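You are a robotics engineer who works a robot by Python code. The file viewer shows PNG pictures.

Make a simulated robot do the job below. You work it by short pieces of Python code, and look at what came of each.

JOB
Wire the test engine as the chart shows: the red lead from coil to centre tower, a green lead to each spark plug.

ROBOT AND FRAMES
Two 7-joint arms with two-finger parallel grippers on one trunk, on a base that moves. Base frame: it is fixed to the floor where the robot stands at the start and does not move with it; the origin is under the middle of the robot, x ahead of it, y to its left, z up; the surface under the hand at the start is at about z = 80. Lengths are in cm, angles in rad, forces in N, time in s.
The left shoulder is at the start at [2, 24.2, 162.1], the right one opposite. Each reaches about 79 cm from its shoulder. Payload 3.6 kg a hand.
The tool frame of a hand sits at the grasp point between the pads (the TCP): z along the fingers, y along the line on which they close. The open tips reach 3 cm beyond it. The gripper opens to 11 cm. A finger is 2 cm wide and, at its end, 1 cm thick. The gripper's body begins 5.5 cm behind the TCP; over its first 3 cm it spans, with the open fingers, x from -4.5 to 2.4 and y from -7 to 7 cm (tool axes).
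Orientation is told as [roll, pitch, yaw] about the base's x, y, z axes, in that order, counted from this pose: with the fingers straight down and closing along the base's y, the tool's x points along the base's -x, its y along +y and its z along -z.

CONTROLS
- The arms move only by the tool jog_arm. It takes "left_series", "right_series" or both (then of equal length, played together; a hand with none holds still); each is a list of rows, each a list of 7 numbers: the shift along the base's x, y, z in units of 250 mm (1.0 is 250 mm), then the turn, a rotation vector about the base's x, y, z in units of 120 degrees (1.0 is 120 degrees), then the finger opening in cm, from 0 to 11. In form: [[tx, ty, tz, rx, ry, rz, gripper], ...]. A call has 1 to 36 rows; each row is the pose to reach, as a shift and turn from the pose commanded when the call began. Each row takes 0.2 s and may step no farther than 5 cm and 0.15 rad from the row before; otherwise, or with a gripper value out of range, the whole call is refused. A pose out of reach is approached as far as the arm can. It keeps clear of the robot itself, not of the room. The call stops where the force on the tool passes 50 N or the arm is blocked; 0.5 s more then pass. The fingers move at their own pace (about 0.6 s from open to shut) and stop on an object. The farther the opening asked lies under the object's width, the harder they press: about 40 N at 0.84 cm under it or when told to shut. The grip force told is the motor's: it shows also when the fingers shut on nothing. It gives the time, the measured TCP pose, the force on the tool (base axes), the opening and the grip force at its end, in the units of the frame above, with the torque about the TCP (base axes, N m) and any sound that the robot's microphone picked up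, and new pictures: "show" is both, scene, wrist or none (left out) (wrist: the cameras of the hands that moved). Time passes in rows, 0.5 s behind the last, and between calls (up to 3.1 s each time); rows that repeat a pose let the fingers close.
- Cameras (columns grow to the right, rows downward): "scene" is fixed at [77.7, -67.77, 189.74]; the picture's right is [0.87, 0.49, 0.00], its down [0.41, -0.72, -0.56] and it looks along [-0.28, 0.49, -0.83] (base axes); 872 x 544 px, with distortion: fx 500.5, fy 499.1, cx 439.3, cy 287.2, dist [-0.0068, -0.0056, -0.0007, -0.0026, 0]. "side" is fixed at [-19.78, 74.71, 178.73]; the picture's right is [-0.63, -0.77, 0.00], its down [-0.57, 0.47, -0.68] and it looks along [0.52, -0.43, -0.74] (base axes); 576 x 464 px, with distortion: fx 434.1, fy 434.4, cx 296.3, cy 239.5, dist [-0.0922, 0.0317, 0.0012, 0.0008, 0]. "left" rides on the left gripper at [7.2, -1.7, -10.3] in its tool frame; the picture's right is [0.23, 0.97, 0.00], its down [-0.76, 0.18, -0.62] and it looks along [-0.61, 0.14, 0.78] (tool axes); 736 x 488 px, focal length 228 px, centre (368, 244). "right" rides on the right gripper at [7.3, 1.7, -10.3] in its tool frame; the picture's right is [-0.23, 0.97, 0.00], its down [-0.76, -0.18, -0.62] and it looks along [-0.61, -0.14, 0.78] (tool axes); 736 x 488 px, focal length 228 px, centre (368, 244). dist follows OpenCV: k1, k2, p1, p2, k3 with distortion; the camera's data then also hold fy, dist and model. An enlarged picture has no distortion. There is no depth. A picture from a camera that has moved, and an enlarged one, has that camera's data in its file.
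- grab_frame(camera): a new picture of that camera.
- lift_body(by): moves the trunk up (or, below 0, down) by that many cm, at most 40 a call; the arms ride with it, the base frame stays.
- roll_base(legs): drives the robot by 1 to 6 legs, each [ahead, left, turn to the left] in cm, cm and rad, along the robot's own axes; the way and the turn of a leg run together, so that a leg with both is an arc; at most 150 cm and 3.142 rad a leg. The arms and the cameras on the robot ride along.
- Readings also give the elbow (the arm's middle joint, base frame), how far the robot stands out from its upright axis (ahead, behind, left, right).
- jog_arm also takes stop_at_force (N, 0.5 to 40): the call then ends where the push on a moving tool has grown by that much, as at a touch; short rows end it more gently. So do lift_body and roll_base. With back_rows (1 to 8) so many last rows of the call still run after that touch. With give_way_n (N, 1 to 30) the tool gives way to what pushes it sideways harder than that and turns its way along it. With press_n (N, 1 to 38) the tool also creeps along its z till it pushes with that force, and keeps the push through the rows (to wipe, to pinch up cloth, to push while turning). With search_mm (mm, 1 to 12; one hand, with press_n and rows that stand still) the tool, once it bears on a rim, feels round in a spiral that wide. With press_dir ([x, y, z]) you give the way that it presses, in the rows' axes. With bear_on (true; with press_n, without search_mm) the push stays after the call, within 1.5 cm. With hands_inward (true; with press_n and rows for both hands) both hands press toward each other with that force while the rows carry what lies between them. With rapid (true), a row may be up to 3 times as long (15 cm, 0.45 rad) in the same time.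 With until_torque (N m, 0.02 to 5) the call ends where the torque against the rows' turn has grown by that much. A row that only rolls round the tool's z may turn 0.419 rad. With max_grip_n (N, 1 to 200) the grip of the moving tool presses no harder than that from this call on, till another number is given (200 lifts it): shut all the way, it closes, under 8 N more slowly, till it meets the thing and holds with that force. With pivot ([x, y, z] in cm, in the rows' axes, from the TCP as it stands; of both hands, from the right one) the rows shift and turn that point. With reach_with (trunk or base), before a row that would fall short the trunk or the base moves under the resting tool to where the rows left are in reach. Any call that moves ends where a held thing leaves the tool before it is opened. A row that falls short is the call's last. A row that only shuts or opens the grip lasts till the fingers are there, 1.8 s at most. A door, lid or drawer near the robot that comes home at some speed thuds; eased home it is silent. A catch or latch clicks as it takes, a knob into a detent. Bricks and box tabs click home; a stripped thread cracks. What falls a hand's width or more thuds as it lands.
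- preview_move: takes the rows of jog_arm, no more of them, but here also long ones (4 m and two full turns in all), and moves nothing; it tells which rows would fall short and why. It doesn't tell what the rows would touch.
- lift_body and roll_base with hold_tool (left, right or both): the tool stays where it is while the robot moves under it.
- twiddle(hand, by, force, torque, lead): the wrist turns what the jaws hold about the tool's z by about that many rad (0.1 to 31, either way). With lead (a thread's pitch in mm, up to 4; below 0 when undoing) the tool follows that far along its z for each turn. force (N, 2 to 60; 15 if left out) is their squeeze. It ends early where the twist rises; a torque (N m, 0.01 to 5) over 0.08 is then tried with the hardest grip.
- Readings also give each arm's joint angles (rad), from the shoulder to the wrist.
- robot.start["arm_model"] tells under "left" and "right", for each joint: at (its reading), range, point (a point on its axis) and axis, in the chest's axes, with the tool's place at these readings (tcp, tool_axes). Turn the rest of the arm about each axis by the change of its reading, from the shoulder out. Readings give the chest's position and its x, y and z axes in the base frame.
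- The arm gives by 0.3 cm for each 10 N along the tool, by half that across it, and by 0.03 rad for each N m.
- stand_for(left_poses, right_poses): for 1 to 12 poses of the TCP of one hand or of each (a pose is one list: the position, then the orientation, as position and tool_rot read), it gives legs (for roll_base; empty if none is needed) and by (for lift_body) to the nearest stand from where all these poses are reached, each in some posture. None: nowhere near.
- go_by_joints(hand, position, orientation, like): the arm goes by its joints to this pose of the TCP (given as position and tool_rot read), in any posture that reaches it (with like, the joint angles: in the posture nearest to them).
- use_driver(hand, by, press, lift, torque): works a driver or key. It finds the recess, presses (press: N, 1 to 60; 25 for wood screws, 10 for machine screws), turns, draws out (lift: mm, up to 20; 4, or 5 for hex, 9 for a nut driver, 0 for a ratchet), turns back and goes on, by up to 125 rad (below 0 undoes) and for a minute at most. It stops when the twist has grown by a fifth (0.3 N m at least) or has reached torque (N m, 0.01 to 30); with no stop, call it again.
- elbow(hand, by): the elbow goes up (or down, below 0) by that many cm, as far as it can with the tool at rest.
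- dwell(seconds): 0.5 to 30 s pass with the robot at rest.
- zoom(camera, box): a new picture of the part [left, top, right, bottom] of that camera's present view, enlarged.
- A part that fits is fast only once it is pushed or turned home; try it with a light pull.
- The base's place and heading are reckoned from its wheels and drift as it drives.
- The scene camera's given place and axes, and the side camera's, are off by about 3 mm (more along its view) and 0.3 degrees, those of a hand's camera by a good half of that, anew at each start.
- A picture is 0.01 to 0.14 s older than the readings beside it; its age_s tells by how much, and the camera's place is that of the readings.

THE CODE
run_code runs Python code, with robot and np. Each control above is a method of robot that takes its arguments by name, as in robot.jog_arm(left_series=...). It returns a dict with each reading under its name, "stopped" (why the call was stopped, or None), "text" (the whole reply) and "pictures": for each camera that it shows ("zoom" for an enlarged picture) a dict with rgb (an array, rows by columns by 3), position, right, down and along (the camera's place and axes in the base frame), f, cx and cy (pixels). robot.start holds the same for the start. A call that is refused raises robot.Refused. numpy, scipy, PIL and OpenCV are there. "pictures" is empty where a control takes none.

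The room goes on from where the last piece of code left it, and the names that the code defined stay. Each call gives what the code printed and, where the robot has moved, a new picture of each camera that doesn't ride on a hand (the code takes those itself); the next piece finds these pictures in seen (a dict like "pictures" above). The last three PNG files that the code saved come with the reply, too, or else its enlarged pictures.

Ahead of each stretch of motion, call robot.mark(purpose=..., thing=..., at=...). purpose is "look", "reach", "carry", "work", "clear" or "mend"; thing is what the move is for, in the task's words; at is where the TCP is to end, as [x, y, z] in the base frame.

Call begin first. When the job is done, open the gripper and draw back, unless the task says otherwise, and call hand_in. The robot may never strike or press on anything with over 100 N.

Request:
begin()

```text
The code runs in /workdir/runs/start0.
clock: 0.0
left_position: [40.62, 6.36, 114.69]
left_tool_rot: [0.002, 0.0, 0.0]
left_force: [-0.2, -0.1, -0.4]
left_torque: [-0.02, -0.03, 0.02]
left_grip_width: 10.99
left_gripper_force: 0.0
left_joint angles: [0.342, -0.11, -0.463, 1.311, 0.745, -2.047, 1.162]
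left_elbow: [14.9, 19.63, 133.88]
right_position: [30.03, -60.54, 126.31]
right_tool_rot: [0.0, 0.003, -0.001]
right_force: [-0.3, 0.4, -0.1]
right_torque: [-0.01, 0.01, 0.02]
right_grip_width: 10.99
right_gripper_force: 0.0
right_joint angles: [-0.145, 1.038, 0.248, 1.449, 1.662, -1.922, 0.393]
right_elbow: [2.71, -51.24, 146.56]
trunk travel left (down, up): [-73.4, 2.9]
robot x, y, heading: [0.31, 0.2, -0.001]
stands out: [46.3, 27.0, 30.0, 67.5]
chest position: [-0.03, 0.01, 162.01]
chest axes: [[1.0, 0.0, -0.0004], [0.0, 1.0, 0.0003], [0.0004, -0.0003, 1.0]]
at 0 s; pictures: scene, side
```

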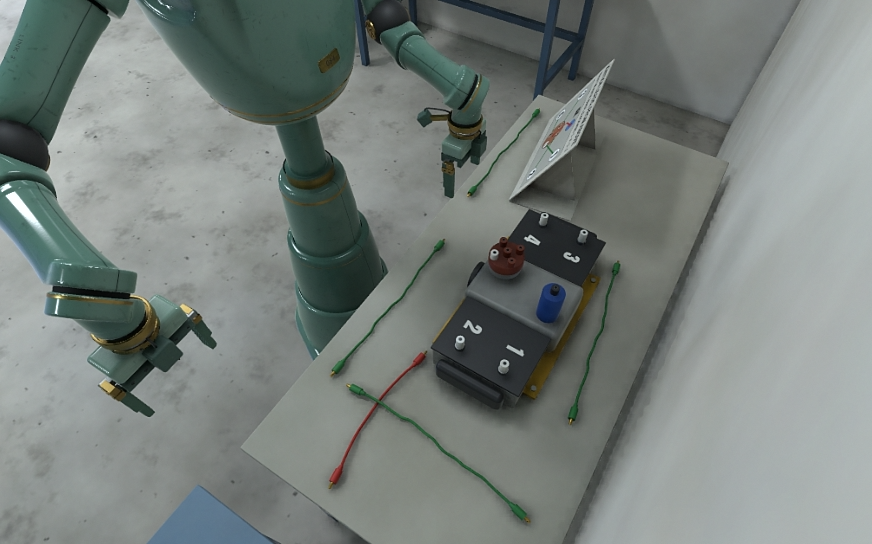

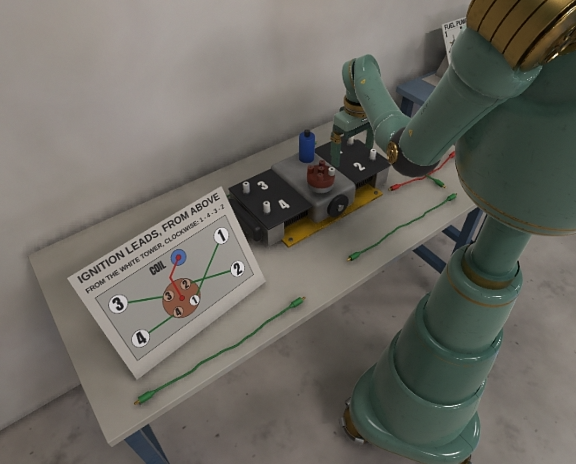

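```python
from PIL import Image
print(robot.start.keys())
print(robot.start['arm_model'])
def sv(p,name):
    Image.fromarray(np.asarray(p['rgb']).astype(np.uint8)).save(name)
r=robot.zoom(camera='side',box=[60,180,280,385]); sv(r['pictures']['zoom'],'a.png'); print(r['text'])
r=robot.zoom(camera='scene',box=[420,190,630,420]); sv(r['pictures']['zoom'],'b.png'); print(r['text'])
r=robot.zoom(camera='side',box=[220,110,400,255]); sv(r['pictures']['zoom'],'c.png'); print(r['text'])
print({k:(v if k!='rgb' else v.shape) for k,v in r['pictures']['zoom'].items()})
```

```text
dict_keys(['stopped', 'text', 'clock', 'left_position', 'left_tool_rot', 'left_force', 'left_torque', 'left_grip_width', 'left_gripper_force', 'left_joint angles', 'left_elbow', 'right_position', 'right_tool_rot', 'right_force', 'right_torque', 'right_grip_width', 'right_gripper_force', 'right_joint angles', 'right_elbow', 'trunk travel left (down, up)', 'robot x, y, heading', 'stands out', 'chest position', 'chest axes', 'pictures', 'arm_model'])
{'left': {'at': [0.34243, -0.10926, -0.46181, 1.31057, 0.74543, -2.04727, 1.16326], 'range': [[-1.15192, 2.96706], [-0.40143, 2.56563], [-2.56563, 2.56563], [0.03491, 2.51327], [-2.86234, 2.86234], [-2.86234, 2.86234], [-3.00197, 3.00197]], 'point': [[1.96, 17.41, 0.02], [1.96, 24.21, 0.02], [5.08, 23.19, -8.74], [14.79, 19.51, -28.18], [23.27, 15.33, -30.21], [40.6, 6.4, -28.37], [40.6, 6.4, -33.87]], 'axis': [[0.0, -1.0, 0.0003], [0.9419, 0.0001, 0.336], [-0.334, 0.1094, 0.9362], [-0.4525, -0.8899, -0.0575], [-0.8849, 0.4561, -0.0941], [-0.7952, -0.343, 0.5001], [-0.0003, 0.0003, 1.0]], 'slides': [False, False, False, False, False, False, False], 'tcp': [40.6, 6.39, -47.37], 'tool_axes': [[-1.0, 0.0001, -0.0003], [0.0001, 1.0, -0.0003], [0.0003, -0.0003, -1.0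]]}, 'right': {'at': [-0.14539, 1.03899, 0.24801, 1.4488, 1.6612, -1.92248, 0.39183], 'range': [[-1.15192, 2.96706], [-0.40143, 2.56563], [-2.56563, 2.56563], [0.03491, 2.51327], [-2.86234, 2.86234], [-2.86234, 2.86234], [-3.00197, 3.00197]], 'point': [[1.96, -17.33, 0.03], [1.96, -24.13, 0.03], [1.27, -32.2, -4.66], [2.55, -51.39, -15.42], [10.96, -55.94, -16.82], [30.03, -60.42, -16.67], [30.03, -60.42, -22.17]], 'axis': [[0.0, -1.0, 0.0003], [-0.9895, 0.0, 0.1447], [-0.0734, -0.862, -0.5016], [-0.1221, -0.4914, 0.8623], [0.9735, -0.2285, 0.0076], [0.3298, -0.8007, -0.5002], [-0.0005, -0.0002, -1.0]], 'slides': [False, False, False, False, False, False, False], 'tcp': [30.02, -60.42, -35.67], 'tool_axes': [[-1.0, 0.0008, 0.0005], [0.0008, 1.0, -0.0002], [-0.0005, -0.0002, -1.0]]}}
2.18 times; it has an f, cx and cy of its own
2.35 times; it has an f, cx and cy of its own
3.14 times; it has an f, cx and cy of its own
{'position': array([-19.78,  74.71, 178.73]), 'right': array([-0.6346, -0.7729,  0.    ]), 'down': array([-0.5699,  0.4679, -0.6755]), 'along': array([ 0.5221, -0.4287, -0.7373]), 'f': 1362.5, 'cx': 244.3, 'cy': 411.8, 'age_s': 0.072, 'rgb': (461, 576, 3)}
at 0 s; pictures: a.png, b.png, c.png
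```

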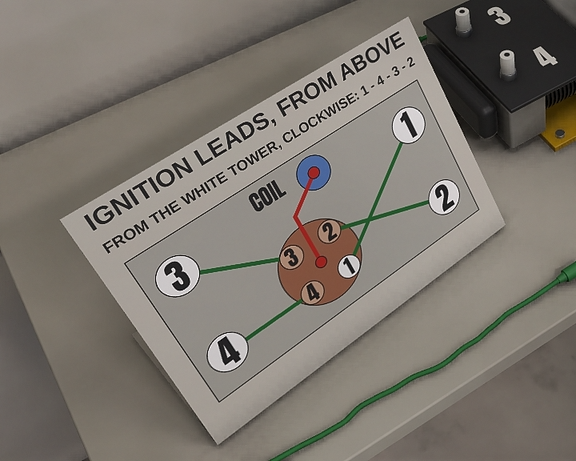

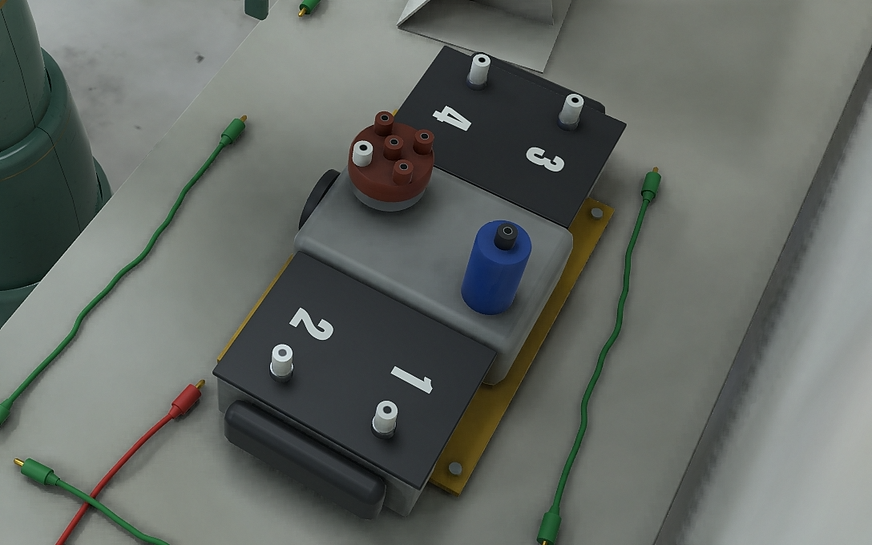

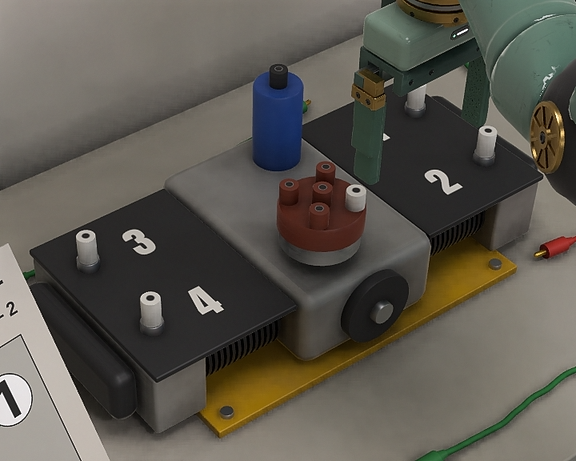

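```python
import cv2, pickle
Z={}
def zm(cam,box,name):
    r=robot.zoom(camera=cam,box=box); p=r['pictures']['zoom']; Z[name]=p; sv(p,name+'.png'); return p
zm('scene',[470,225,580,294],'s_dist')
zm('side',[290,120,375,188+0],'d_dist')
r=robot.grab_frame(camera='left'); L0=r['pictures']['left']; sv(L0,'left0.png')
print({k:(v if k!='rgb' else v.shape) for k,v in L0.items()})
print({k:(v if k!='rgb' else v.shape) for k,v in robot.start['pictures']['scene'].items()})
print({k:(v if k!='rgb' else v.shape) for k,v in Z['s_dist'].items()})
```

```text
{'position': array([ 33.17,   4.54, 125.09]), 'right': array([-2.258e-01,  9.742e-01, -7.000e-04]), 'down': array([0.7617, 0.177 , 0.6233]), 'along': array([ 0.6073,  0.1402, -0.782 ]), 'f': 227.8, 'cx': 368.0, 'cy': 244.0, 'age_s': 0.055, 'rgb': (488, 736, 3)}
{'position': array([ 77.7 , -67.77, 189.74]), 'right': array([0.8694, 0.4941, 0.    ]), 'down': array([ 0.4093, -0.7203, -0.5601]), 'along': array([-0.2767,  0.487 , -0.8284]), 'f': 500.5, 'cx': 439.3, 'cy': 287.2, 'fy': 499.1, 'dist': array([-0.0068, -0.0056, -0.0007, -0.0026,  0.    ]), 'model': 'radial', 'age_s': 0.075, 'rgb': (544, 872, 3)}
{'position': array([ 77.7 , -67.77, 189.74]), 'right': array([0.8694, 0.4941, 0.    ]), 'down': array([ 0.4093, -0.7203, -0.5601]), 'along': array([-0.2767,  0.487 , -0.8284]), 'f': 3932.3, 'cx': -238.9, 'cy': 491.0, 'age_s': 0.075, 'rgb': (545, 872, 3)}
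at 0 s; pictures: s_dist.png, d_dist.png, left0.png
```

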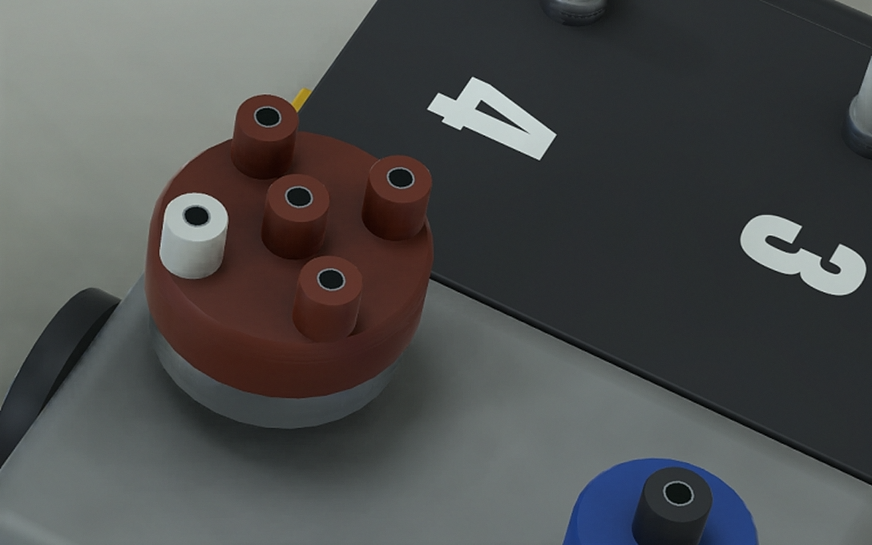

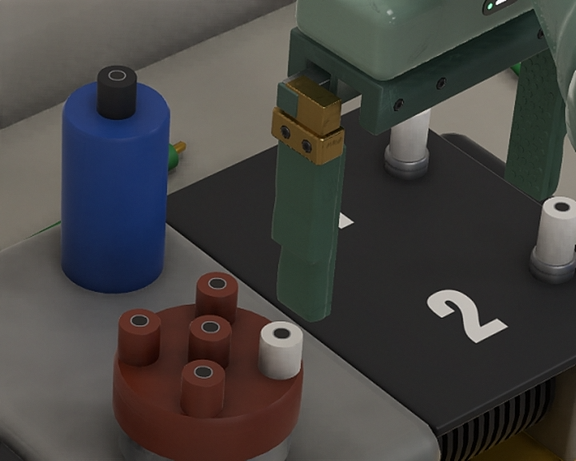

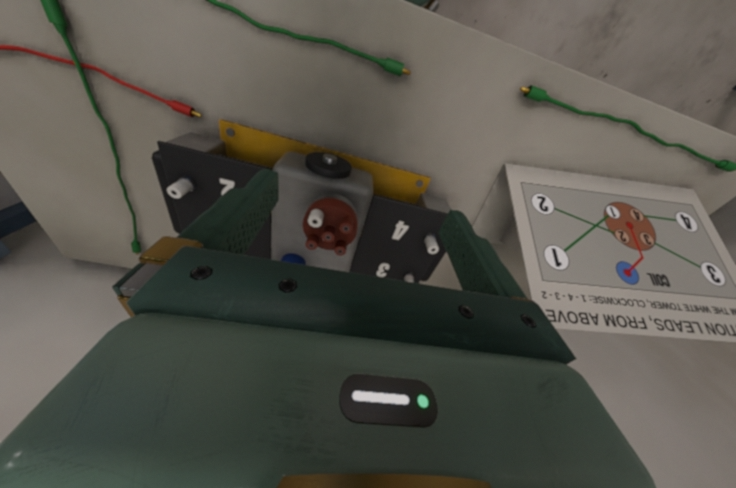

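```python
def zc(cam,c,w,name):
    asp={'scene':544/872,'side':464/576,'left':488/736,'right':488/736}[cam]
    h=w*asp
    return zm(cam,[c[0]-w/2,c[1]-h/2,c[0]+w/2,c[1]+h/2],name)
zc('scene',(385,375),130,'s_e1')
zc('scene',(420,358),50,'s_e2')
zc('left',(395,68),100,'l_e1')
```

```text
at 0 s; pictures: s_e1.png, s_e2.png, l_e1.png
```

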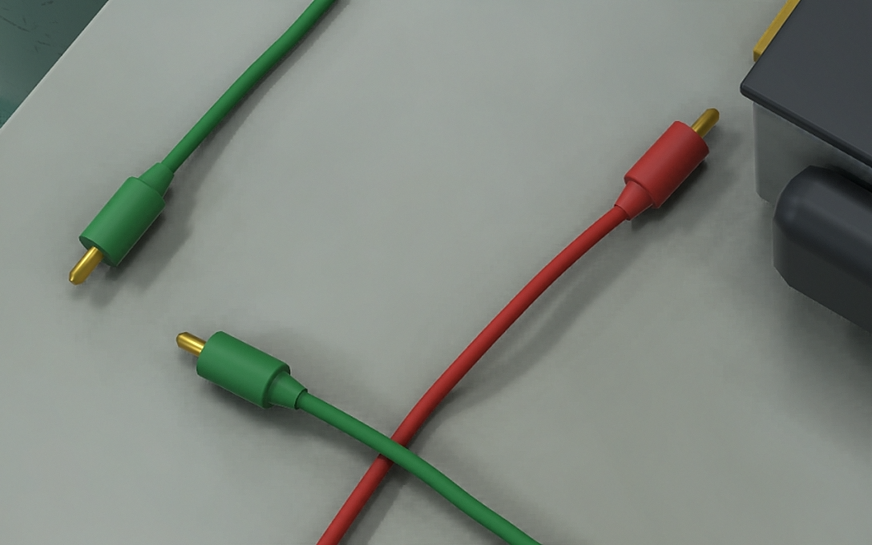

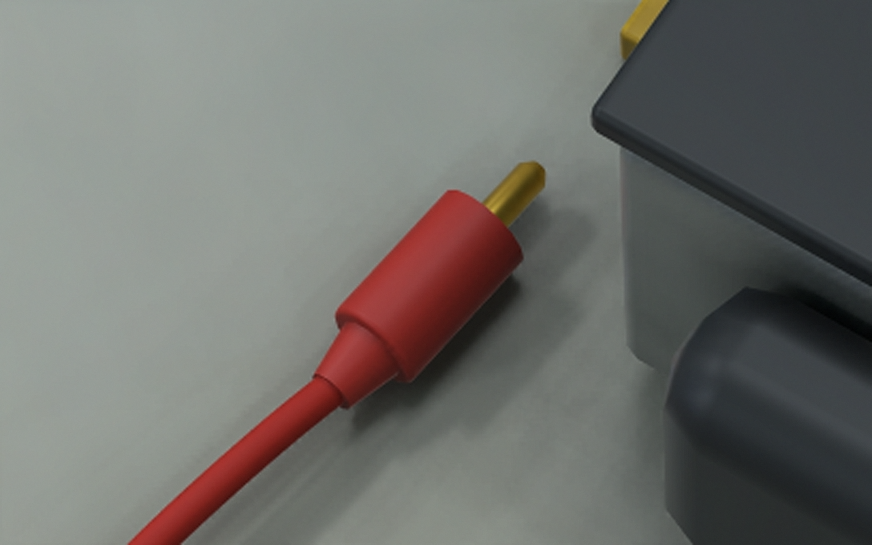

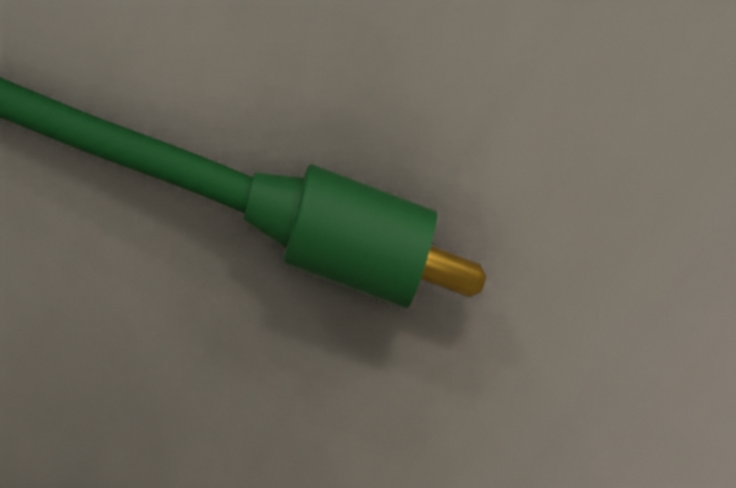

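```python
def ray(p,uv):
    if 'dist' in p and p.get('dist') is not None:
        K=np.array([[p['f'],0,p['cx']],[0,p.get('fy',p['f']),p['cy']],[0,0,1]])
        x,y=cv2.undistortPoints(np.array([[uv]],float),K,np.array(p['dist']))[0,0]
    else:
        x=(uv[0]-p['cx'])/p['f']; y=(uv[1]-p['cy'])/p.get('fy',p['f'])
    d=np.array(p['right'])*x+np.array(p['down'])*y+np.array(p['along'])
    return np.array(p['position'],float), d/np.linalg.norm(d)
def proj(p,X):
    v=np.array(X,float)-p['position']
    z=v@p['along']; x=v@p['right']/z; y=v@p['down']/z
    if p.get('dist') is not None:
        k1,k2,p1,p2,k3=p['dist']; r2=x*x+y*y; s=1+k1*r2+k2*r2*r2
        x,y=x*s+2*p1*x*y+p2*(r2+2*x*x), y*s+p1*(r2+2*y*y)+2*p2*x*y
    return np.stack([p['f']*x+p['cx'],p.get('fy',p['f'])*y+p['cy']],-1)
def tri(obs):
    A=np.zeros((3,3));b=np.zeros(3);R=[ray(p,uv) for p,uv in obs]
    for o,d in R:
        M=np.eye(3)-np.outer(d,d);A+=M;b+=M@o
    X=np.linalg.solve(A,b)
    return X,[float(np.linalg.norm(np.cross(X-o,d))) for o,d in R]
def onz(p,uv,z):
    o,d=ray(p,uv); return o+d*(z-o[2])/d[2]
np.set_printoptions(precision=3,suppress=True)
S=Z['s_dist'];D=Z['d_dist']
pts={'T1':((197,215.5),(282,333.5)),'T4':((267.5,117),(203,372)),'T3':((400,177.5),(139.5,321)),'T2':((330.5,279),(217.5,283.5)),'TC':((298.5,197),(210,327)),'CO':((678,493.5),(117.5,75.5))}
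P={}
for k,(a,b) in pts.items():
    P[k],e=tri([(S,a),(D,b)]);print(k,P[k],e)
S0=robot.start['pictures']['scene'];D0=robot.start['pictures']['side']
for k,(a,b) in {'P2':((460,339.5),(373,150.5)),'P3':((584,231.5),(246,183)),'P4':((544.5,214.5),(266.5,202.5))}.items():
    P[k],e=tri([(S0,a),(D0,b)]);print(k,P[k],e)
P['P1']=onz(S0,(504.5,363),P['P2'][2]);print(P['P1'])
r=robot.grab_frame(camera='right'); R0=r['pictures']['right']; sv(R0,'right0.png')
for k in P: print(k,proj(S0,P[k]),proj(D0,P[k]),proj(L0,P[k]),proj(R0,P[k]))
```

```text
T1 [53.17   1.26  97.595] [0.1690863544043751, 0.16908635440440023]
T4 [53.38   5.748 97.569] [0.13904787497814258, 0.13904787497813734]
T3 [57.85   5.579 97.597] [0.12388959172184903, 0.12388959172185202]
T2 [57.653  1.076 97.621] [0.12997007462979787, 0.12997007462979895]
TC [55.524  3.415 97.589] [0.1254457743111615, 0.12544577431113668]
CO [ 69.714  -3.181 100.69 ] [0.08748397865387485, 0.0874839786538977]
P2 [ 56.035 -20.575  92.747] [0.05110082053606246, 0.05110082053605714]
P3 [68.776 21.932 93.035] [0.058057652049685056, 0.058057652049684445]
P4 [57.792 22.335 93.007] [0.08127829243128469, 0.08127829243129475]
[ 66.98  -20.849  92.747]
T1 [494.045 252.362] [331.338 168.8  ] [315.204 226.947] [737.709 176.672]
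T4 [503.134 239.853] [319.632 174.532] [345.412 233.632] [767.532 172.103]
T3 [520.014 247.533] [310.187 166.939] [339.758 255.481] [746.629 195.188]
T2 [511.159 260.401] [321.822 161.382] [311.573 249.803] [718.765 199.278]
TC [507.122 249.992] [320.719 167.851] [328.052 241.96 ] [742.153 186.241]
CO [555.375 287.574] [307.004 130.627] [278.696 307.824] [672.354 260.016]
P2 [459.797 339.506] [372.863 150.426] [178.847 198.072] [576.567 202.744]
P3 [583.808 231.544] [245.832 182.87 ] [409.388 291.385] [770.732 214.459]
P4 [544.228 214.561] [266.25  202.343] [431.186 254.212] [821.413 165.842]
P1 [504.528 362.977] [350.473 135.562] [193.666 249.927] [560.653 242.064]
at 0 s; pictures: right0.png
```

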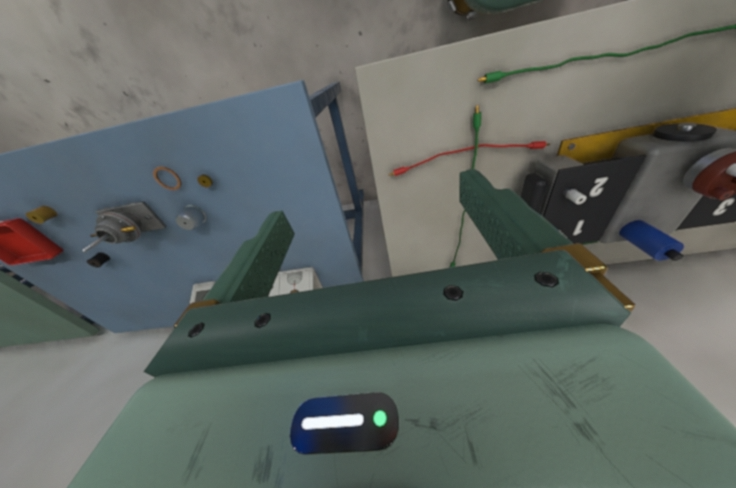

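```python
from PIL import ImageDraw
CAM0={'scene':S0,'side':D0,'left':L0,'right':R0}
SZ={'scene':(872,544),'side':(576,464),'left':(736,488),'right':(736,488)}
def zoomat(cam,c,mag=6):
    W,H=SZ[cam]; w=W/mag; h=H/mag
    x0=min(max(c[0]-w/2,0),W-w); y0=min(max(c[1]-h/2,0),H-h)
    return robot.zoom(camera=cam,box=[float(x0),float(y0),float(x0+w),float(y0+h)])['pictures']['zoom']
a=zoomat('left',(330,232)); sv(a,'a.png'); Z['l_dist']=a
b=zoomat('left',(425,235),5); sv(b,'b.png'); Z['l_34']=b
c=zoomat('left',(200,155),4); sv(c,'c.png'); Z['l_2']=c
```

```text
at 0 s; pictures: a.png, b.png, c.png
```

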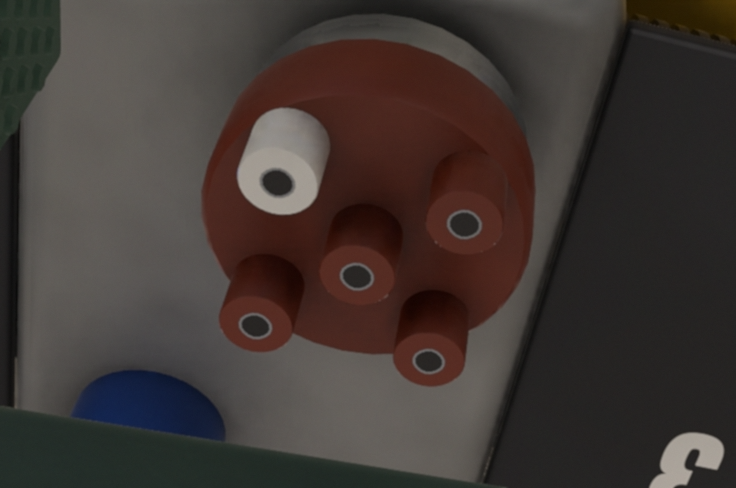

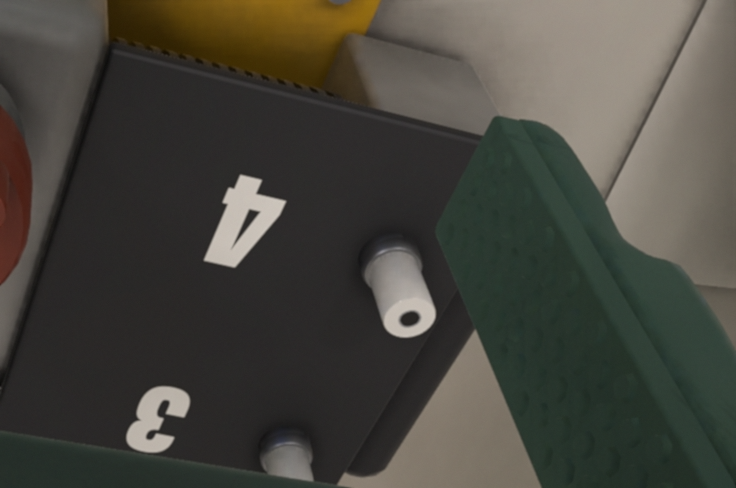

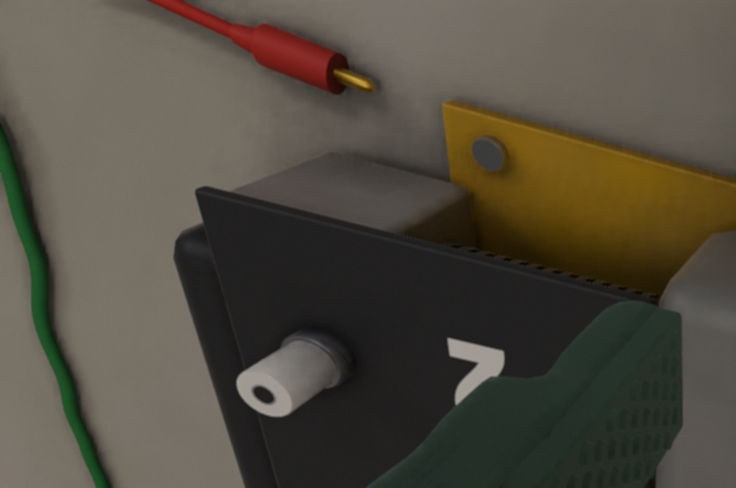

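```python
from scipy import ndimage as ndi
def hole(p,uv,rad):
    # dark disc inside a pale ring; rad = rough radius in px
    g=np.asarray(p['rgb']).astype(float)[...,1]
    g=ndi.gaussian_filter(g,0.7)
    c=np.array(uv,float)
    for it in range(4):
        pts=[]
        for a in np.linspace(0,2*np.pi,48,endpoint=False):
            rr=np.arange(0,rad*1.9,0.2)
            v=ndi.map_coordinates(g,[c[1]+rr*np.sin(a),c[0]+rr*np.cos(a)],order=1)
            dv=np.gradient(v); 
            th=0.5*dv.max()
            i=np.argmax(dv>th)
            while i+1<len(dv) and dv[i+1]>dv[i]: i+=1
            pts.append(c+rr[i]*np.array([np.cos(a),np.sin(a)]))
        pts=np.array(pts,np.float32)
        e=cv2.fitEllipse(pts); c=np.array(e[0])
    return c,e[1]
OBS=[] # (name,cam,picture,uv)
for k,(a_,b_) in pts.items():
    for cam,p,uv,rad in (('scene',S,a_,12),('side',D,b_,8)):
        c,ax=hole(p,uv,rad); OBS.append((k,cam,p,c)); print(k,cam,c,np.array(ax), max(ax)/p['f']*((P[k]-p['position'])@p['along']))
for k,uv in {'T1':(277,182),'T4':(464,224),'T3':(428,361),'T2':(255,326),'TC':(356,276)}.items():
    p=Z['l_dist'];c,ax=hole(p,uv,14);OBS.append((k,'left',p,c));print(k,c,np.array(ax),proj(p,P[k]),max(ax)/p['f']*((P[k]-p['position'])@p['along']))
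for k,n,uv in (('P4','l_34',(409,318)),('P2','l_2',(263,394))):
    p=Z[n];c,ax=hole(p,uv,9);OBS.append((k,'left',p,c));print(k,c,np.array(ax),proj(p,P[k]))
tiles=[]
def tile(p,uv,half=60,scale=2,txt=''):
    im=Image.fromarray(np.asarray(p['rgb']).astype(np.uint8))
    x0=int(uv[0])-half;y0=int(uv[1])-half
    t=im.crop((x0,y0,x0+2*half,y0+2*half)).resize((2*half*scale,)*2,Image.BICUBIC)
    d=ImageDraw.Draw(t);u=(uv[0]-x0+.5)*scale-.5;v=(uv[1]-y0+.5)*scale-.5
    d.line([u-5,v,u+5,v],fill=(255,0,255));d.line([u,v-5,u,v+5],fill=(255,0,255));d.text((2,2),txt,fill=(255,255,0))
    return t
def montage(tiles,name,n=4):
    w,h=tiles[0].size;m=Image.new('RGB',(w*min(n,len(tiles)),h*((len(tiles)+n-1)//n)))
    for i,t in enumerate(tiles): m.paste(t,((i%n)*w,(i//n)*h))
    m.save(name)
for k,cam,uv0 in (('P1','scene',None),('P2','scene',None),('P3','scene',None),('P4','scene',None),('P2','side',None),('P3','side',None),('P4','side',None),('P2','right',(581,200)),('CO','right',(680,257.5))):
    if uv0 is None: uv0=proj(CAM0[cam],P[k])
    p=zoomat(cam,uv0); o,d=ray(CAM0[cam],uv0); uv=proj(p,o+50*d)
    try: c,ax=hole(p,uv,9)
    except Exception as ex: c=uv;ax=(0,0)
    print(k,cam,uv,c,np.array(ax)); OBS.append((k,cam,p,c)); tiles.append(tile(p,c,40,3,k+cam))
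montage(tiles,'a.png')
```

```text
T1 scene [196.063 215.613] [18.995 23.766] 0.7055523455471397
T1 side [281.454 333.022] [10.57  16.844] 0.7530612540941652
T4 scene [267.287 116.274] [17.372 23.214] 0.7018266153658504
T4 side [202.947 371.654] [ 9.138 15.583] 0.6870241903077574
T3 scene [400.208 177.605] [17.563 23.543] 0.7037494164114635
T3 side [139.095 320.163] [ 8.997 15.262] 0.6854626111402946
T2 scene [330.752 279.081] [18.395 23.944] 0.7026020523999712
T2 side [216.865 283.019] [ 9.02  14.955] 0.6810397320178594
TC scene [298.449 196.529] [17.956 23.395] 0.696935716394512
TC side [210.058 326.666] [ 8.952 15.271] 0.6843670704184119
CO scene [678.029 493.005] [20.574 26.017] 0.7108011934890572
CO side [116.803  74.93 ] [ 7.279 14.195] 0.6751465578723964
T1 [276.938 182.552] [24.417 29.653] [279.281 213.667] 0.7205878188177537
T4 [463.985 224.17 ] [23.015 28.158] [460.38 253.74] 0.7002856262984674
T3 [428.337 361.085] [19.277 25.863] [426.482 384.733] 0.6937475484043244
T2 [254.897 325.553] [19.846 26.811] [257.511 350.689] 0.7040585579060572
TC [356.402 276.275] [21.455 27.273] [356.304 303.667] 0.6974151142278573
P4 [409.249 318.395] [13.959 19.269] [398.929 340.061]
P2 [263.304 394.448] [13.308 21.437] [283.389 416.288]
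P1 scene [434.956 271.692] [435.496 273.004] [18.351 20.43 ]
P2 scene [435.271 271.832] [437.844 269.639] [17.819 20.092]
P3 scene [434.939 272.714] [436.723 276.807] [12.597 17.101]
P4 scene [434.92  272.763] [437.719 276.634] [12.199 16.633]
P2 side [285.034 232.211] [288.411 232.288] [ 7.621 12.629]
P3 side [290.089 231.724] [290.279 235.792] [ 9.354 14.279]
P4 side [288.634 231.254] [289.181 236.401] [10.407 14.955]
P2 right [368.111 243.976] [367.634 243.673] [13.808 24.191]
CO right [400.507 243.973] [390.594 246.052] [ 8.47  25.516]
at 0 s; pictures: a.png
```

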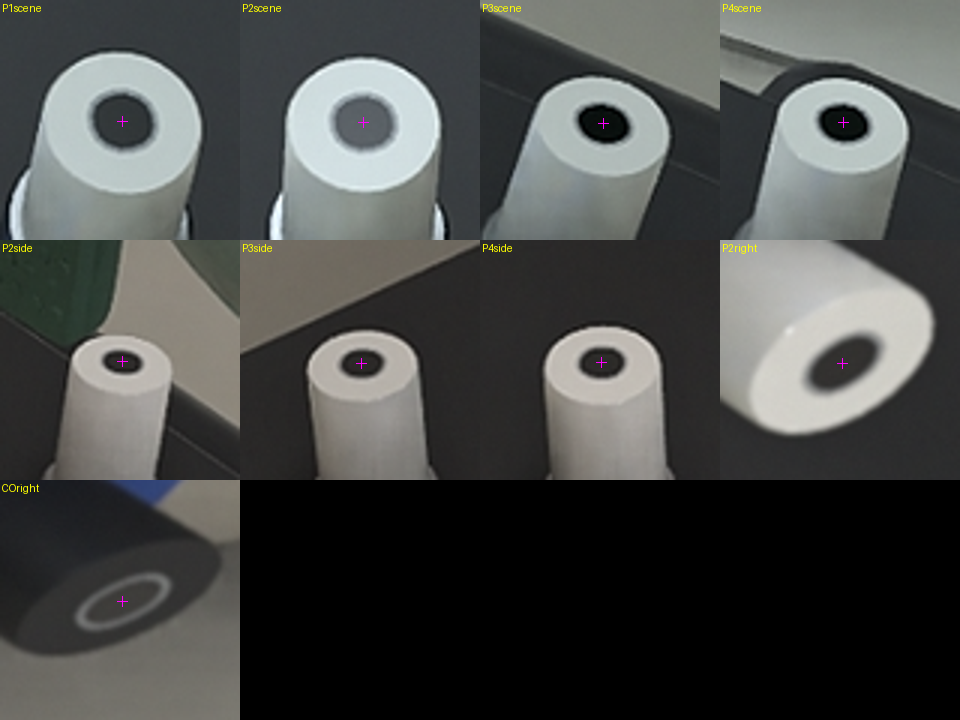

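```python
ends={'Ra':(421,357),'Rb':(336,476),'Aa':(440,245),'Ab':(338,368),'Ba':(355,389),'Bb':(520,513),'Ca':(616,268),'Cb':(573,413),'Da':(473,191),'Db':(536,114)}
E0={k:onz(S0,v,81) for k,v in ends.items()}
EP={};tiles=[]
for k,X in E0.items():
    print(k,X)
    for cam in CAM0:
        uv=proj(CAM0[cam],X);W,H=SZ[cam]
        if 0<uv[0]<W and 0<uv[1]<H:
            p=zoomat(cam,uv);EP[k,cam]=p;tiles.append(tile(p,proj(p,X),110,1,k+cam))
montage(tiles,'a.png',6)
```

```text
Ra [ 47.577 -23.615  81.   ]
Rb [ 46.26  -56.029  81.   ]
Aa [34.531  8.607 81.   ]
Ab [ 32.007 -35.764  81.   ]
Ba [ 38.541 -38.131  81.   ]
Bb [ 82.756 -43.652  81.   ]
Ca [79.805 25.196 81.   ]
Cb [ 84.425 -18.737  81.   ]
Da [32.878 31.73  81.   ]
Db [34.751 75.182 81.   ]
at 0 s; pictures: a.png
```

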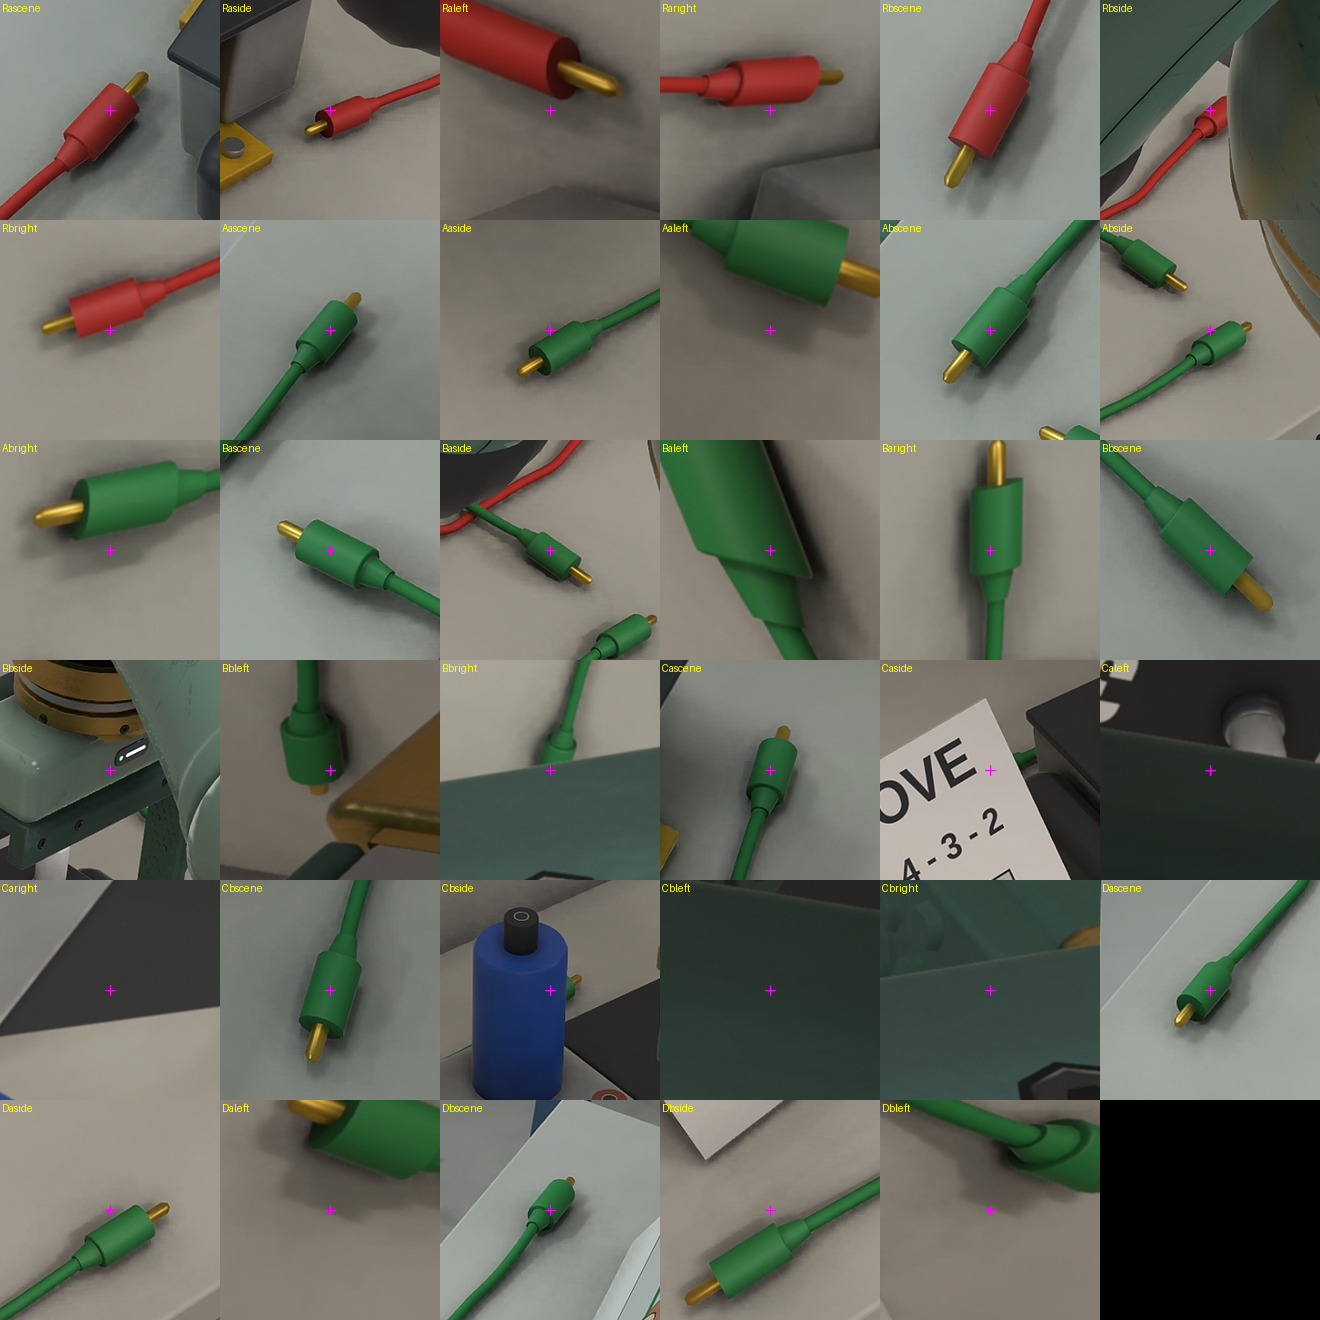

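```python
from scipy.optimize import least_squares
from scipy.spatial.transform import Rotation as Rot
def masks(p):
    rgb=ndi.gaussian_filter(np.asarray(p['rgb']).astype(float),(0.7,0.7,0))
    r,g,b=rgb[...,0],rgb[...,1],rgb[...,2]; s=r+g+b+15
    green=((g-r)/s>0.10)&((g-b)/s>0.075)
    red=((r-g)/s>0.17)&(abs(g-b)/s<0.1)
    gold=((g-b)/s>0.14)&((r-b)/s>0.17)
    return green,red,gold
def cyl_sdf(s,r,s0,s1,R):
    ds=np.maximum(s0-s,s-s1);dr=r-R
    return np.minimum(np.maximum(ds,dr),0)+np.hypot(np.maximum(ds,0),np.maximum(dr,0))
SH=np.array([0.9,2.7,0.3,1.4,1.1,0.62,0.42])
def plug_sdf(X,F,a,sh):
    v=X-F;s=v@a;r=np.sqrt(np.maximum((v*v).sum(-1)-s*s,0))
    Rb,Lb,rp,Lp,Lc,r1,r2=sh
    d1=cyl_sdf(s,r,-Lb,0,Rb)
    d2=np.hypot(s-np.clip(s,-0.5,Lp-rp),r)-rp
    rc=r1+(r2-r1)*np.clip((-Lb-s)/Lc,0,1)
    d3=cyl_sdf(s,r,-Lb-Lc,-Lb+0.3,rc)
    d4=cyl_sdf(s,r,-Lb-Lc-1.5,-Lb,0.3)
    return np.minimum(np.minimum(d1,d2),np.minimum(d3,d4)),s
def rays(p,UV):
    x=(UV[:,0]-p['cx'])/p['f'];y=(UV[:,1]-p['cy'])/p['f']
    d=np.outer(x,p['right'])+np.outer(y,p['down'])+np.array(p['along'])
    return np.array(p['position'],float),d/np.linalg.norm(d,axis=1)[:,None]
TT=np.linspace(-4,4,161)
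def raydist(o,d,F,a,sh):
    t0=d@(F-1.2*a-o)
    X=o+d[:,None,:]*(t0[:,None]+TT)[...,None]
    v,s=plug_sdf(X,F,a,sh);i=v.argmin(1);n=np.arange(len(d))
    t1=t0+TT[i];X=o+d[:,None,:]*(t1[:,None]+np.linspace(-.05,.05,11))[...,None]
    v,s=plug_sdf(X,F,a,sh);i=v.argmin(1)
    return v[n,i],s[n,i]
def contour(p,col):
    g,r,y=masks(p);m=(r if col=='R' else g)|y
    m=ndi.binary_fill_holes(ndi.binary_closing(m,iterations=2));m=ndi.binary_opening(m,iterations=1)
    ys,xs=np.nonzero(m[:,1:]!=m[:,:-1]);A=np.c_[xs+.5,ys]
    ys,xs=np.nonzero(m[1:]!=m[:-1]);B=np.c_[xs,ys+.5]
    U=np.r_[A,B];H,W=m.shape
    return U[(U[:,0]>4)&(U[:,0]<W-5)&(U[:,1]>4)&(U[:,1]<H-5)]
def goldc(p,uv,R=150):
    y=masks(p)[2];y=ndi.binary_opening(ndi.binary_closing(y,iterations=2),iterations=2);l,n=ndi.label(y);best=None
    for i in range(1,n+1):
        ys,xs=np.nonzero(l==i)
        if not 20<len(xs)<6000: continue
        c=np.array([xs.mean(),ys.mean()]);dd=np.linalg.norm(c-uv)
        if dd<R and (best is None or dd<best[0]):best=(dd,c)
    return None if best is None else best[1]
views={'Ra':['scene','side','left','right'],'Rb':['scene','right'],'Aa':['scene','side','left'],'Ab':['scene','side','right'],'Ba':['scene','side','right'],'Bb':['scene','left'],'Ca':['scene'],'Cb':['scene'],'Da':['scene','side','left'],'Db':['scene','side']}
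def dirv(yaw,el): return np.array([np.cos(yaw)*np.cos(el),np.sin(yaw)*np.cos(el),np.sin(el)])
PL={};CP={}
for k,vs in views.items():
    p=EP[k,'scene'];g=goldc(p,proj(p,E0[k]));G=onz(p,g,81);a=G-E0[k];a/=np.linalg.norm(a);yaw=np.arctan2(a[1],a[0])
    for cam in vs:
        p=EP[k,cam];g=goldc(p,proj(p,G));Gc=onz(p,g,80.9)
        x=np.r_[(Gc-0.8*dirv(yaw,0))[:2],yaw]
        U=contour(p,k[0]);o,d=rays(p,U)
        for th in (0.7,0.35,0.25):
            v,s=raydist(o,d,np.r_[x[:2],80.9],dirv(x[2],0),SH);m=(abs(v)<th)&(s>-3.9)
            idx=np.nonzero(m)[0];idx=idx[::max(1,len(idx)//120)]
            x=least_squares(lambda x:raydist(o,d[idx],np.r_[x[:2],80.9],dirv(x[2],0),SH)[0],x,loss='soft_l1',f_scale=0.05,diff_step=1e-4).x
        CP[k,cam]=U[idx]
        if cam=='scene':PL[k]=np.r_[x[:2],80.9,x[2],0];yaw=x[2]
        print(k,cam,x,len(idx),np.std(raydist(o,d[idx],np.r_[x[:2],80.9],dirv(x[2],0),SH)[0]))
```

```text
Ra scene [ 47.712 -22.838   1.401] 133 0.027091816625055783
Ra side [ 47.064 -22.571   1.406] 232 0.029311771481801443
Ra left [ 46.371 -23.078   1.405] 131 0.026269055676223573
Ra right [ 46.646 -22.582   1.408] 125 0.02660453632905546
Rb scene [ 46.363 -57.348  -1.482] 124 0.039320440652555765
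Rb right [ 45.46  -57.424  -1.451] 124 0.03641565900050986
Aa scene [34.507  9.85   1.51 ] 152 0.029962848419581432
Aa side [33.569 10.261  1.507] 145 0.040990569559331835
Aa left [32.891  9.845  1.515] 128 0.03245091329895296
Ab scene [ 31.789 -36.951  -1.626] 140 0.024905731089746082
Ab side [ 31.034 -36.715  -1.612] 220 0.031038924963135123
Ab right [ 30.616 -36.82   -1.623] 123 0.03388163965855365
Ba scene [ 37.435 -38.165  -3.097] 128 0.027660823555486058
Ba side [ 36.858 -37.885  -3.215] 131 0.058023844222353606
Ba right [ 36.441 -38.016  -3.089] 138 0.032542254537955874
Bb scene [ 83.899 -43.875  -0.236] 135 0.039412370224124145
Bb left [ 83.252 -43.985  -0.082] 133 0.0993207525684776
Ca scene [79.781 26.592  1.668] 136 0.03643349325248633
Cb scene [ 84.613 -20.167  -1.466] 127 0.025452197910445045
Da scene [32.543 30.372 -1.621] 129 0.034791440910012725
Da side [31.52  30.872 -1.614] 167 0.033619381286397375
Da left [30.844 30.493 -1.605] 141 0.039053117848677626
Traceback (most recent call last):
  File "code8", line 54, in <module>
    p=EP[k,'scene'];g=goldc(p,proj(p,E0[k]));G=onz(p,g,81);a=G-E0[k];a/=np.linalg.norm(a);yaw=np.arctan2(a[1],a[0])
                                               ~~~^^^^^^^^
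  File "code4", line 23, in onz
    o,d=ray(p,uv); return o+d*(z-o[2])/d[2]
        ~~~^^^^^^
  File "code4", line 6, in ray
    x=(uv[0]-p['cx'])/p['f']; y=(uv[1]-p['cy'])/p.get('fy',p['f'])
       ~~^^^
TypeError: 'NoneType' object is not subscriptable
at 0 s; pictures: none, as the robot has not moved
```

```python
def fit_flat(p,col,F0,yaw,z=80.9,ths=(0.9,0.5,0.3,0.2)):
    x=np.r_[F0[:2],yaw];U=contour(p,col);o,d=rays(p,U)
    for th in ths:
        v,s=raydist(o,d,np.r_[x[:2],z],dirv(x[2],0),SH);m=(abs(v)<th)&(s>-3.9)
        idx=np.nonzero(m)[0];idx=idx[::max(1,len(idx)//120)]
        x=least_squares(lambda x:raydist(o,d[idx],np.r_[x[:2],z],dirv(x[2],0),SH)[0],x,loss='soft_l1',f_scale=0.05,diff_step=1e-4).x
    return x,U[idx],np.std(raydist(o,d[idx],np.r_[x[:2],z],dirv(x[2],0),SH)[0])
for cam,F0 in (('scene',[34.7,76.5]),('side',[33.9,77])):
    x,U,e=fit_flat(EP['Db',cam],'G',np.array(F0),1.5);print(x,e,len(U));CP['Db',cam]=U
    if cam=='scene':PL['Db']=np.r_[x[:2],80.9,x[2],0]
del CP['Bb','left']
cams=['scene','side','left','right'];pk=list(P);ek=list(PL)
def corr(p,c):
    q=dict(p);R=Rot.from_rotvec(c[3:]).as_matrix();q['position']=np.array(p['position'])+c[:3]
    for n in('right','down','along'):q[n]=R@p[n]
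    return q
def unpack(x):
    C={c:x[6*i:6*i+6] for i,c in enumerate(cams)};i=24
    Pp={k:x[i+3*j:i+3*j+3] for j,k in enumerate(pk)};i+=3*len(pk)
    Ee={k:x[i+5*j:i+5*j+5] for j,k in enumerate(ek)};i+=5*len(ek)
    return C,Pp,Ee,x[i:i+7]
CPs={k:v[::3] for k,v in CP.items()}
def res(x,hs=1):
    C,Pp,Ee,sh=unpack(x);r=[]
    for c in cams:
        s=1 if c in('scene','side') else 0.6*hs
        r+=[C[c][:3]/(0.3*s),C[c][3:]/(0.005*s)]
    for k,cam,p,uv in OBS: r.append((proj(corr(p,C[cam]),Pp[k])-uv)/0.6)
    for (k,cam),U in CPs.items():
        o,d=rays(corr(EP[k,cam],C[cam]),U);e=Ee[k];r.append(raydist(o,d,e[:3],dirv(e[3],e[4]),sh)[0]/0.06)
    z=np.array([e[2] for e in Ee.values()]);r.append((z-z.mean())/0.03);r.append(np.array([e[4] for e in Ee.values()])/0.02)
    for grp in (['P1','P2','P3','P4'],['T1','T2','T3','T4','TC']):
        z=np.array([Pp[k][2] for k in grp]);r.append((z-z.mean())/0.01)
    return np.concatenate(r)
x0=np.r_[np.zeros(24),np.concatenate([P[k] for k in pk]),np.concatenate([PL[k] for k in ek]),SH]
import time;t=time.time()
def jac(f,x,h=1e-4):
    f0=f(x);return np.stack([(f(x+h*e)-f0)/h for e in np.eye(len(x))],1)
sol=least_squares(res,x0,jac=lambda x:jac(res,x),max_nfev=8,x_scale='jac');print(time.time()-t,sol.cost)
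C,Pp,Ee,sh=unpack(sol.x)
for c in C:print(c,C[c][:3],np.degrees(C[c][3:]))
for k in Pp:print(k,Pp[k])
for k in Ee:print(k,Ee[k])
print(sh);print(sol.fun[24:24+2*len(OBS)]*0.6)
```

```text
[34.52  77.134  1.546] 0.030065675188816567 203
[33.485 78.118  1.529] 0.03469450337252214 148
24.027774572372437 102.09097393152443
scene [-1.328  0.307  0.304] [ 0.005 -0.056  0.245]
side [-0.643 -0.914 -0.628] [-0.051 -0.233  0.048]
left [-0.053 -0.066  0.09 ] [ 0.123 -0.166  0.061]
right [-0.146 -0.142 -0.332] [ 0.343 -0.152  0.094]
T1 [51.863  1.215 98.365]
T4 [52.042  5.67  98.366]
T3 [56.502  5.498 98.371]
T2 [56.324  1.043 98.37 ]
TC [54.181  3.355 98.368]
CO [ 68.301  -3.16  101.446]
P2 [ 54.768 -20.479  93.599]
P3 [67.353 21.745 93.617]
P4 [56.445 22.115 93.608]
P1 [ 65.649 -20.88   93.608]
Ra [ 46.362 -22.733  81.399   1.403  -0.002]
Rb [ 45.134 -57.218  81.385  -1.463   0.003]
Aa [32.967  9.845 81.34   1.518  0.002]
Ab [ 30.487 -36.868  81.31   -1.621   0.   ]
Ba [ 36.218 -38.034  81.344  -3.121  -0.081]
Bb [ 82.529 -43.613  81.349  -0.239  -0.003]
Ca [78.089 26.797 81.349  1.683 -0.001]
Cb [ 83.184 -19.886  81.349  -1.456  -0.004]
Da [30.924 30.314 81.332 -1.607 -0.002]
Db [32.763 77.123 81.327  1.538  0.002]
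[0.826 2.722 0.264 1.392 0.962 0.597 0.404]
[ 0.154 -0.382 -0.172 -0.382  0.043 -0.127 -0.061 -0.371  0.061  0.266
  0.023  0.29   0.039  0.16   0.083  0.207  0.069 -0.029  0.021 -0.122
  0.196  0.229  0.171 -0.199 -0.207 -0.204  0.001 -0.142  0.087 -0.049
  0.07   0.006  0.01  -0.086  0.567  0.21  -0.728  0.235  0.001  0.
  0.236 -0.285  0.091  0.907 -0.032  0.594 -0.057 -0.449 -0.201  1.276
  0.313 -0.13   0.395 -0.109  0.182 -0.311]
at 0 s; pictures: none, as the robot has not moved
```

```python
R_DOWN=np.diag([-1.,1,-1])
def Rtool(rpy): return Rot.from_euler('xyz',rpy).as_matrix()@R_DOWN
def rpy_of(R): return Rot.from_matrix(R@R_DOWN).as_euler('xyz')
ST=robot.start
def pose(h,r=None):
    r=r or ST
    return np.array(r[h+'_position'],float),Rtool(r[h+'_tool_rot'])
def draw(p,Xs,col=(255,0,255),im=None):
    im=im or Image.fromarray(np.asarray(p['rgb']).astype(np.uint8));d=ImageDraw.Draw(im)
    for X in Xs:
        u,v=proj(p,X);d.ellipse([u-1.5,v-1.5,u+1.5,v+1.5],fill=col)
    return im
FZ={};tiles=[]
for h,cam in (('left','scene'),('left','side'),('right','scene'),('left','left'),('right','right')):
    t,R=pose(h)
    for sgn in (-1,1):
        Xs=[t+R@np.array([x,sgn*y,3]) for x in(-1,1) for y in (5.5,6.5)]+[t+R@np.array([x,sgn*5.5,z]) for x in(-1,1) for z in (2,1,0)]
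        c=np.mean(Xs[:4],0);p=zoomat(cam,proj(CAM0[cam],c),6 if cam in('scene','side') else 4);FZ[h,cam,sgn]=p
        im=draw(p,Xs);im=draw(corr(p,C[cam]),Xs,(0,255,255),im);u,v=proj(p,c)
        tiles.append(im.crop((u-100,v-100,u+100,v+100)).resize((400,400),Image.BICUBIC))
montage(tiles[:6],'a.png',3);montage(tiles[6:],'b.png',2)
for h,p in(('left',L0),('right',R0)):
    t,R=pose(h);print(R.T@(p['position']-t),R.T@p['right'],R.T@p['down'],R.T@p['along'])
```

```text
[  7.45   -1.799 -10.404] [0.226 0.974 0.003] [-0.762  0.178 -0.623] [-0.607  0.139  0.782]
[  7.132   1.703 -10.249] [-0.227  0.974 -0.   ] [-0.76  -0.177 -0.625] [-0.609 -0.141  0.781]
at 0 s; pictures: a.png, b.png
```

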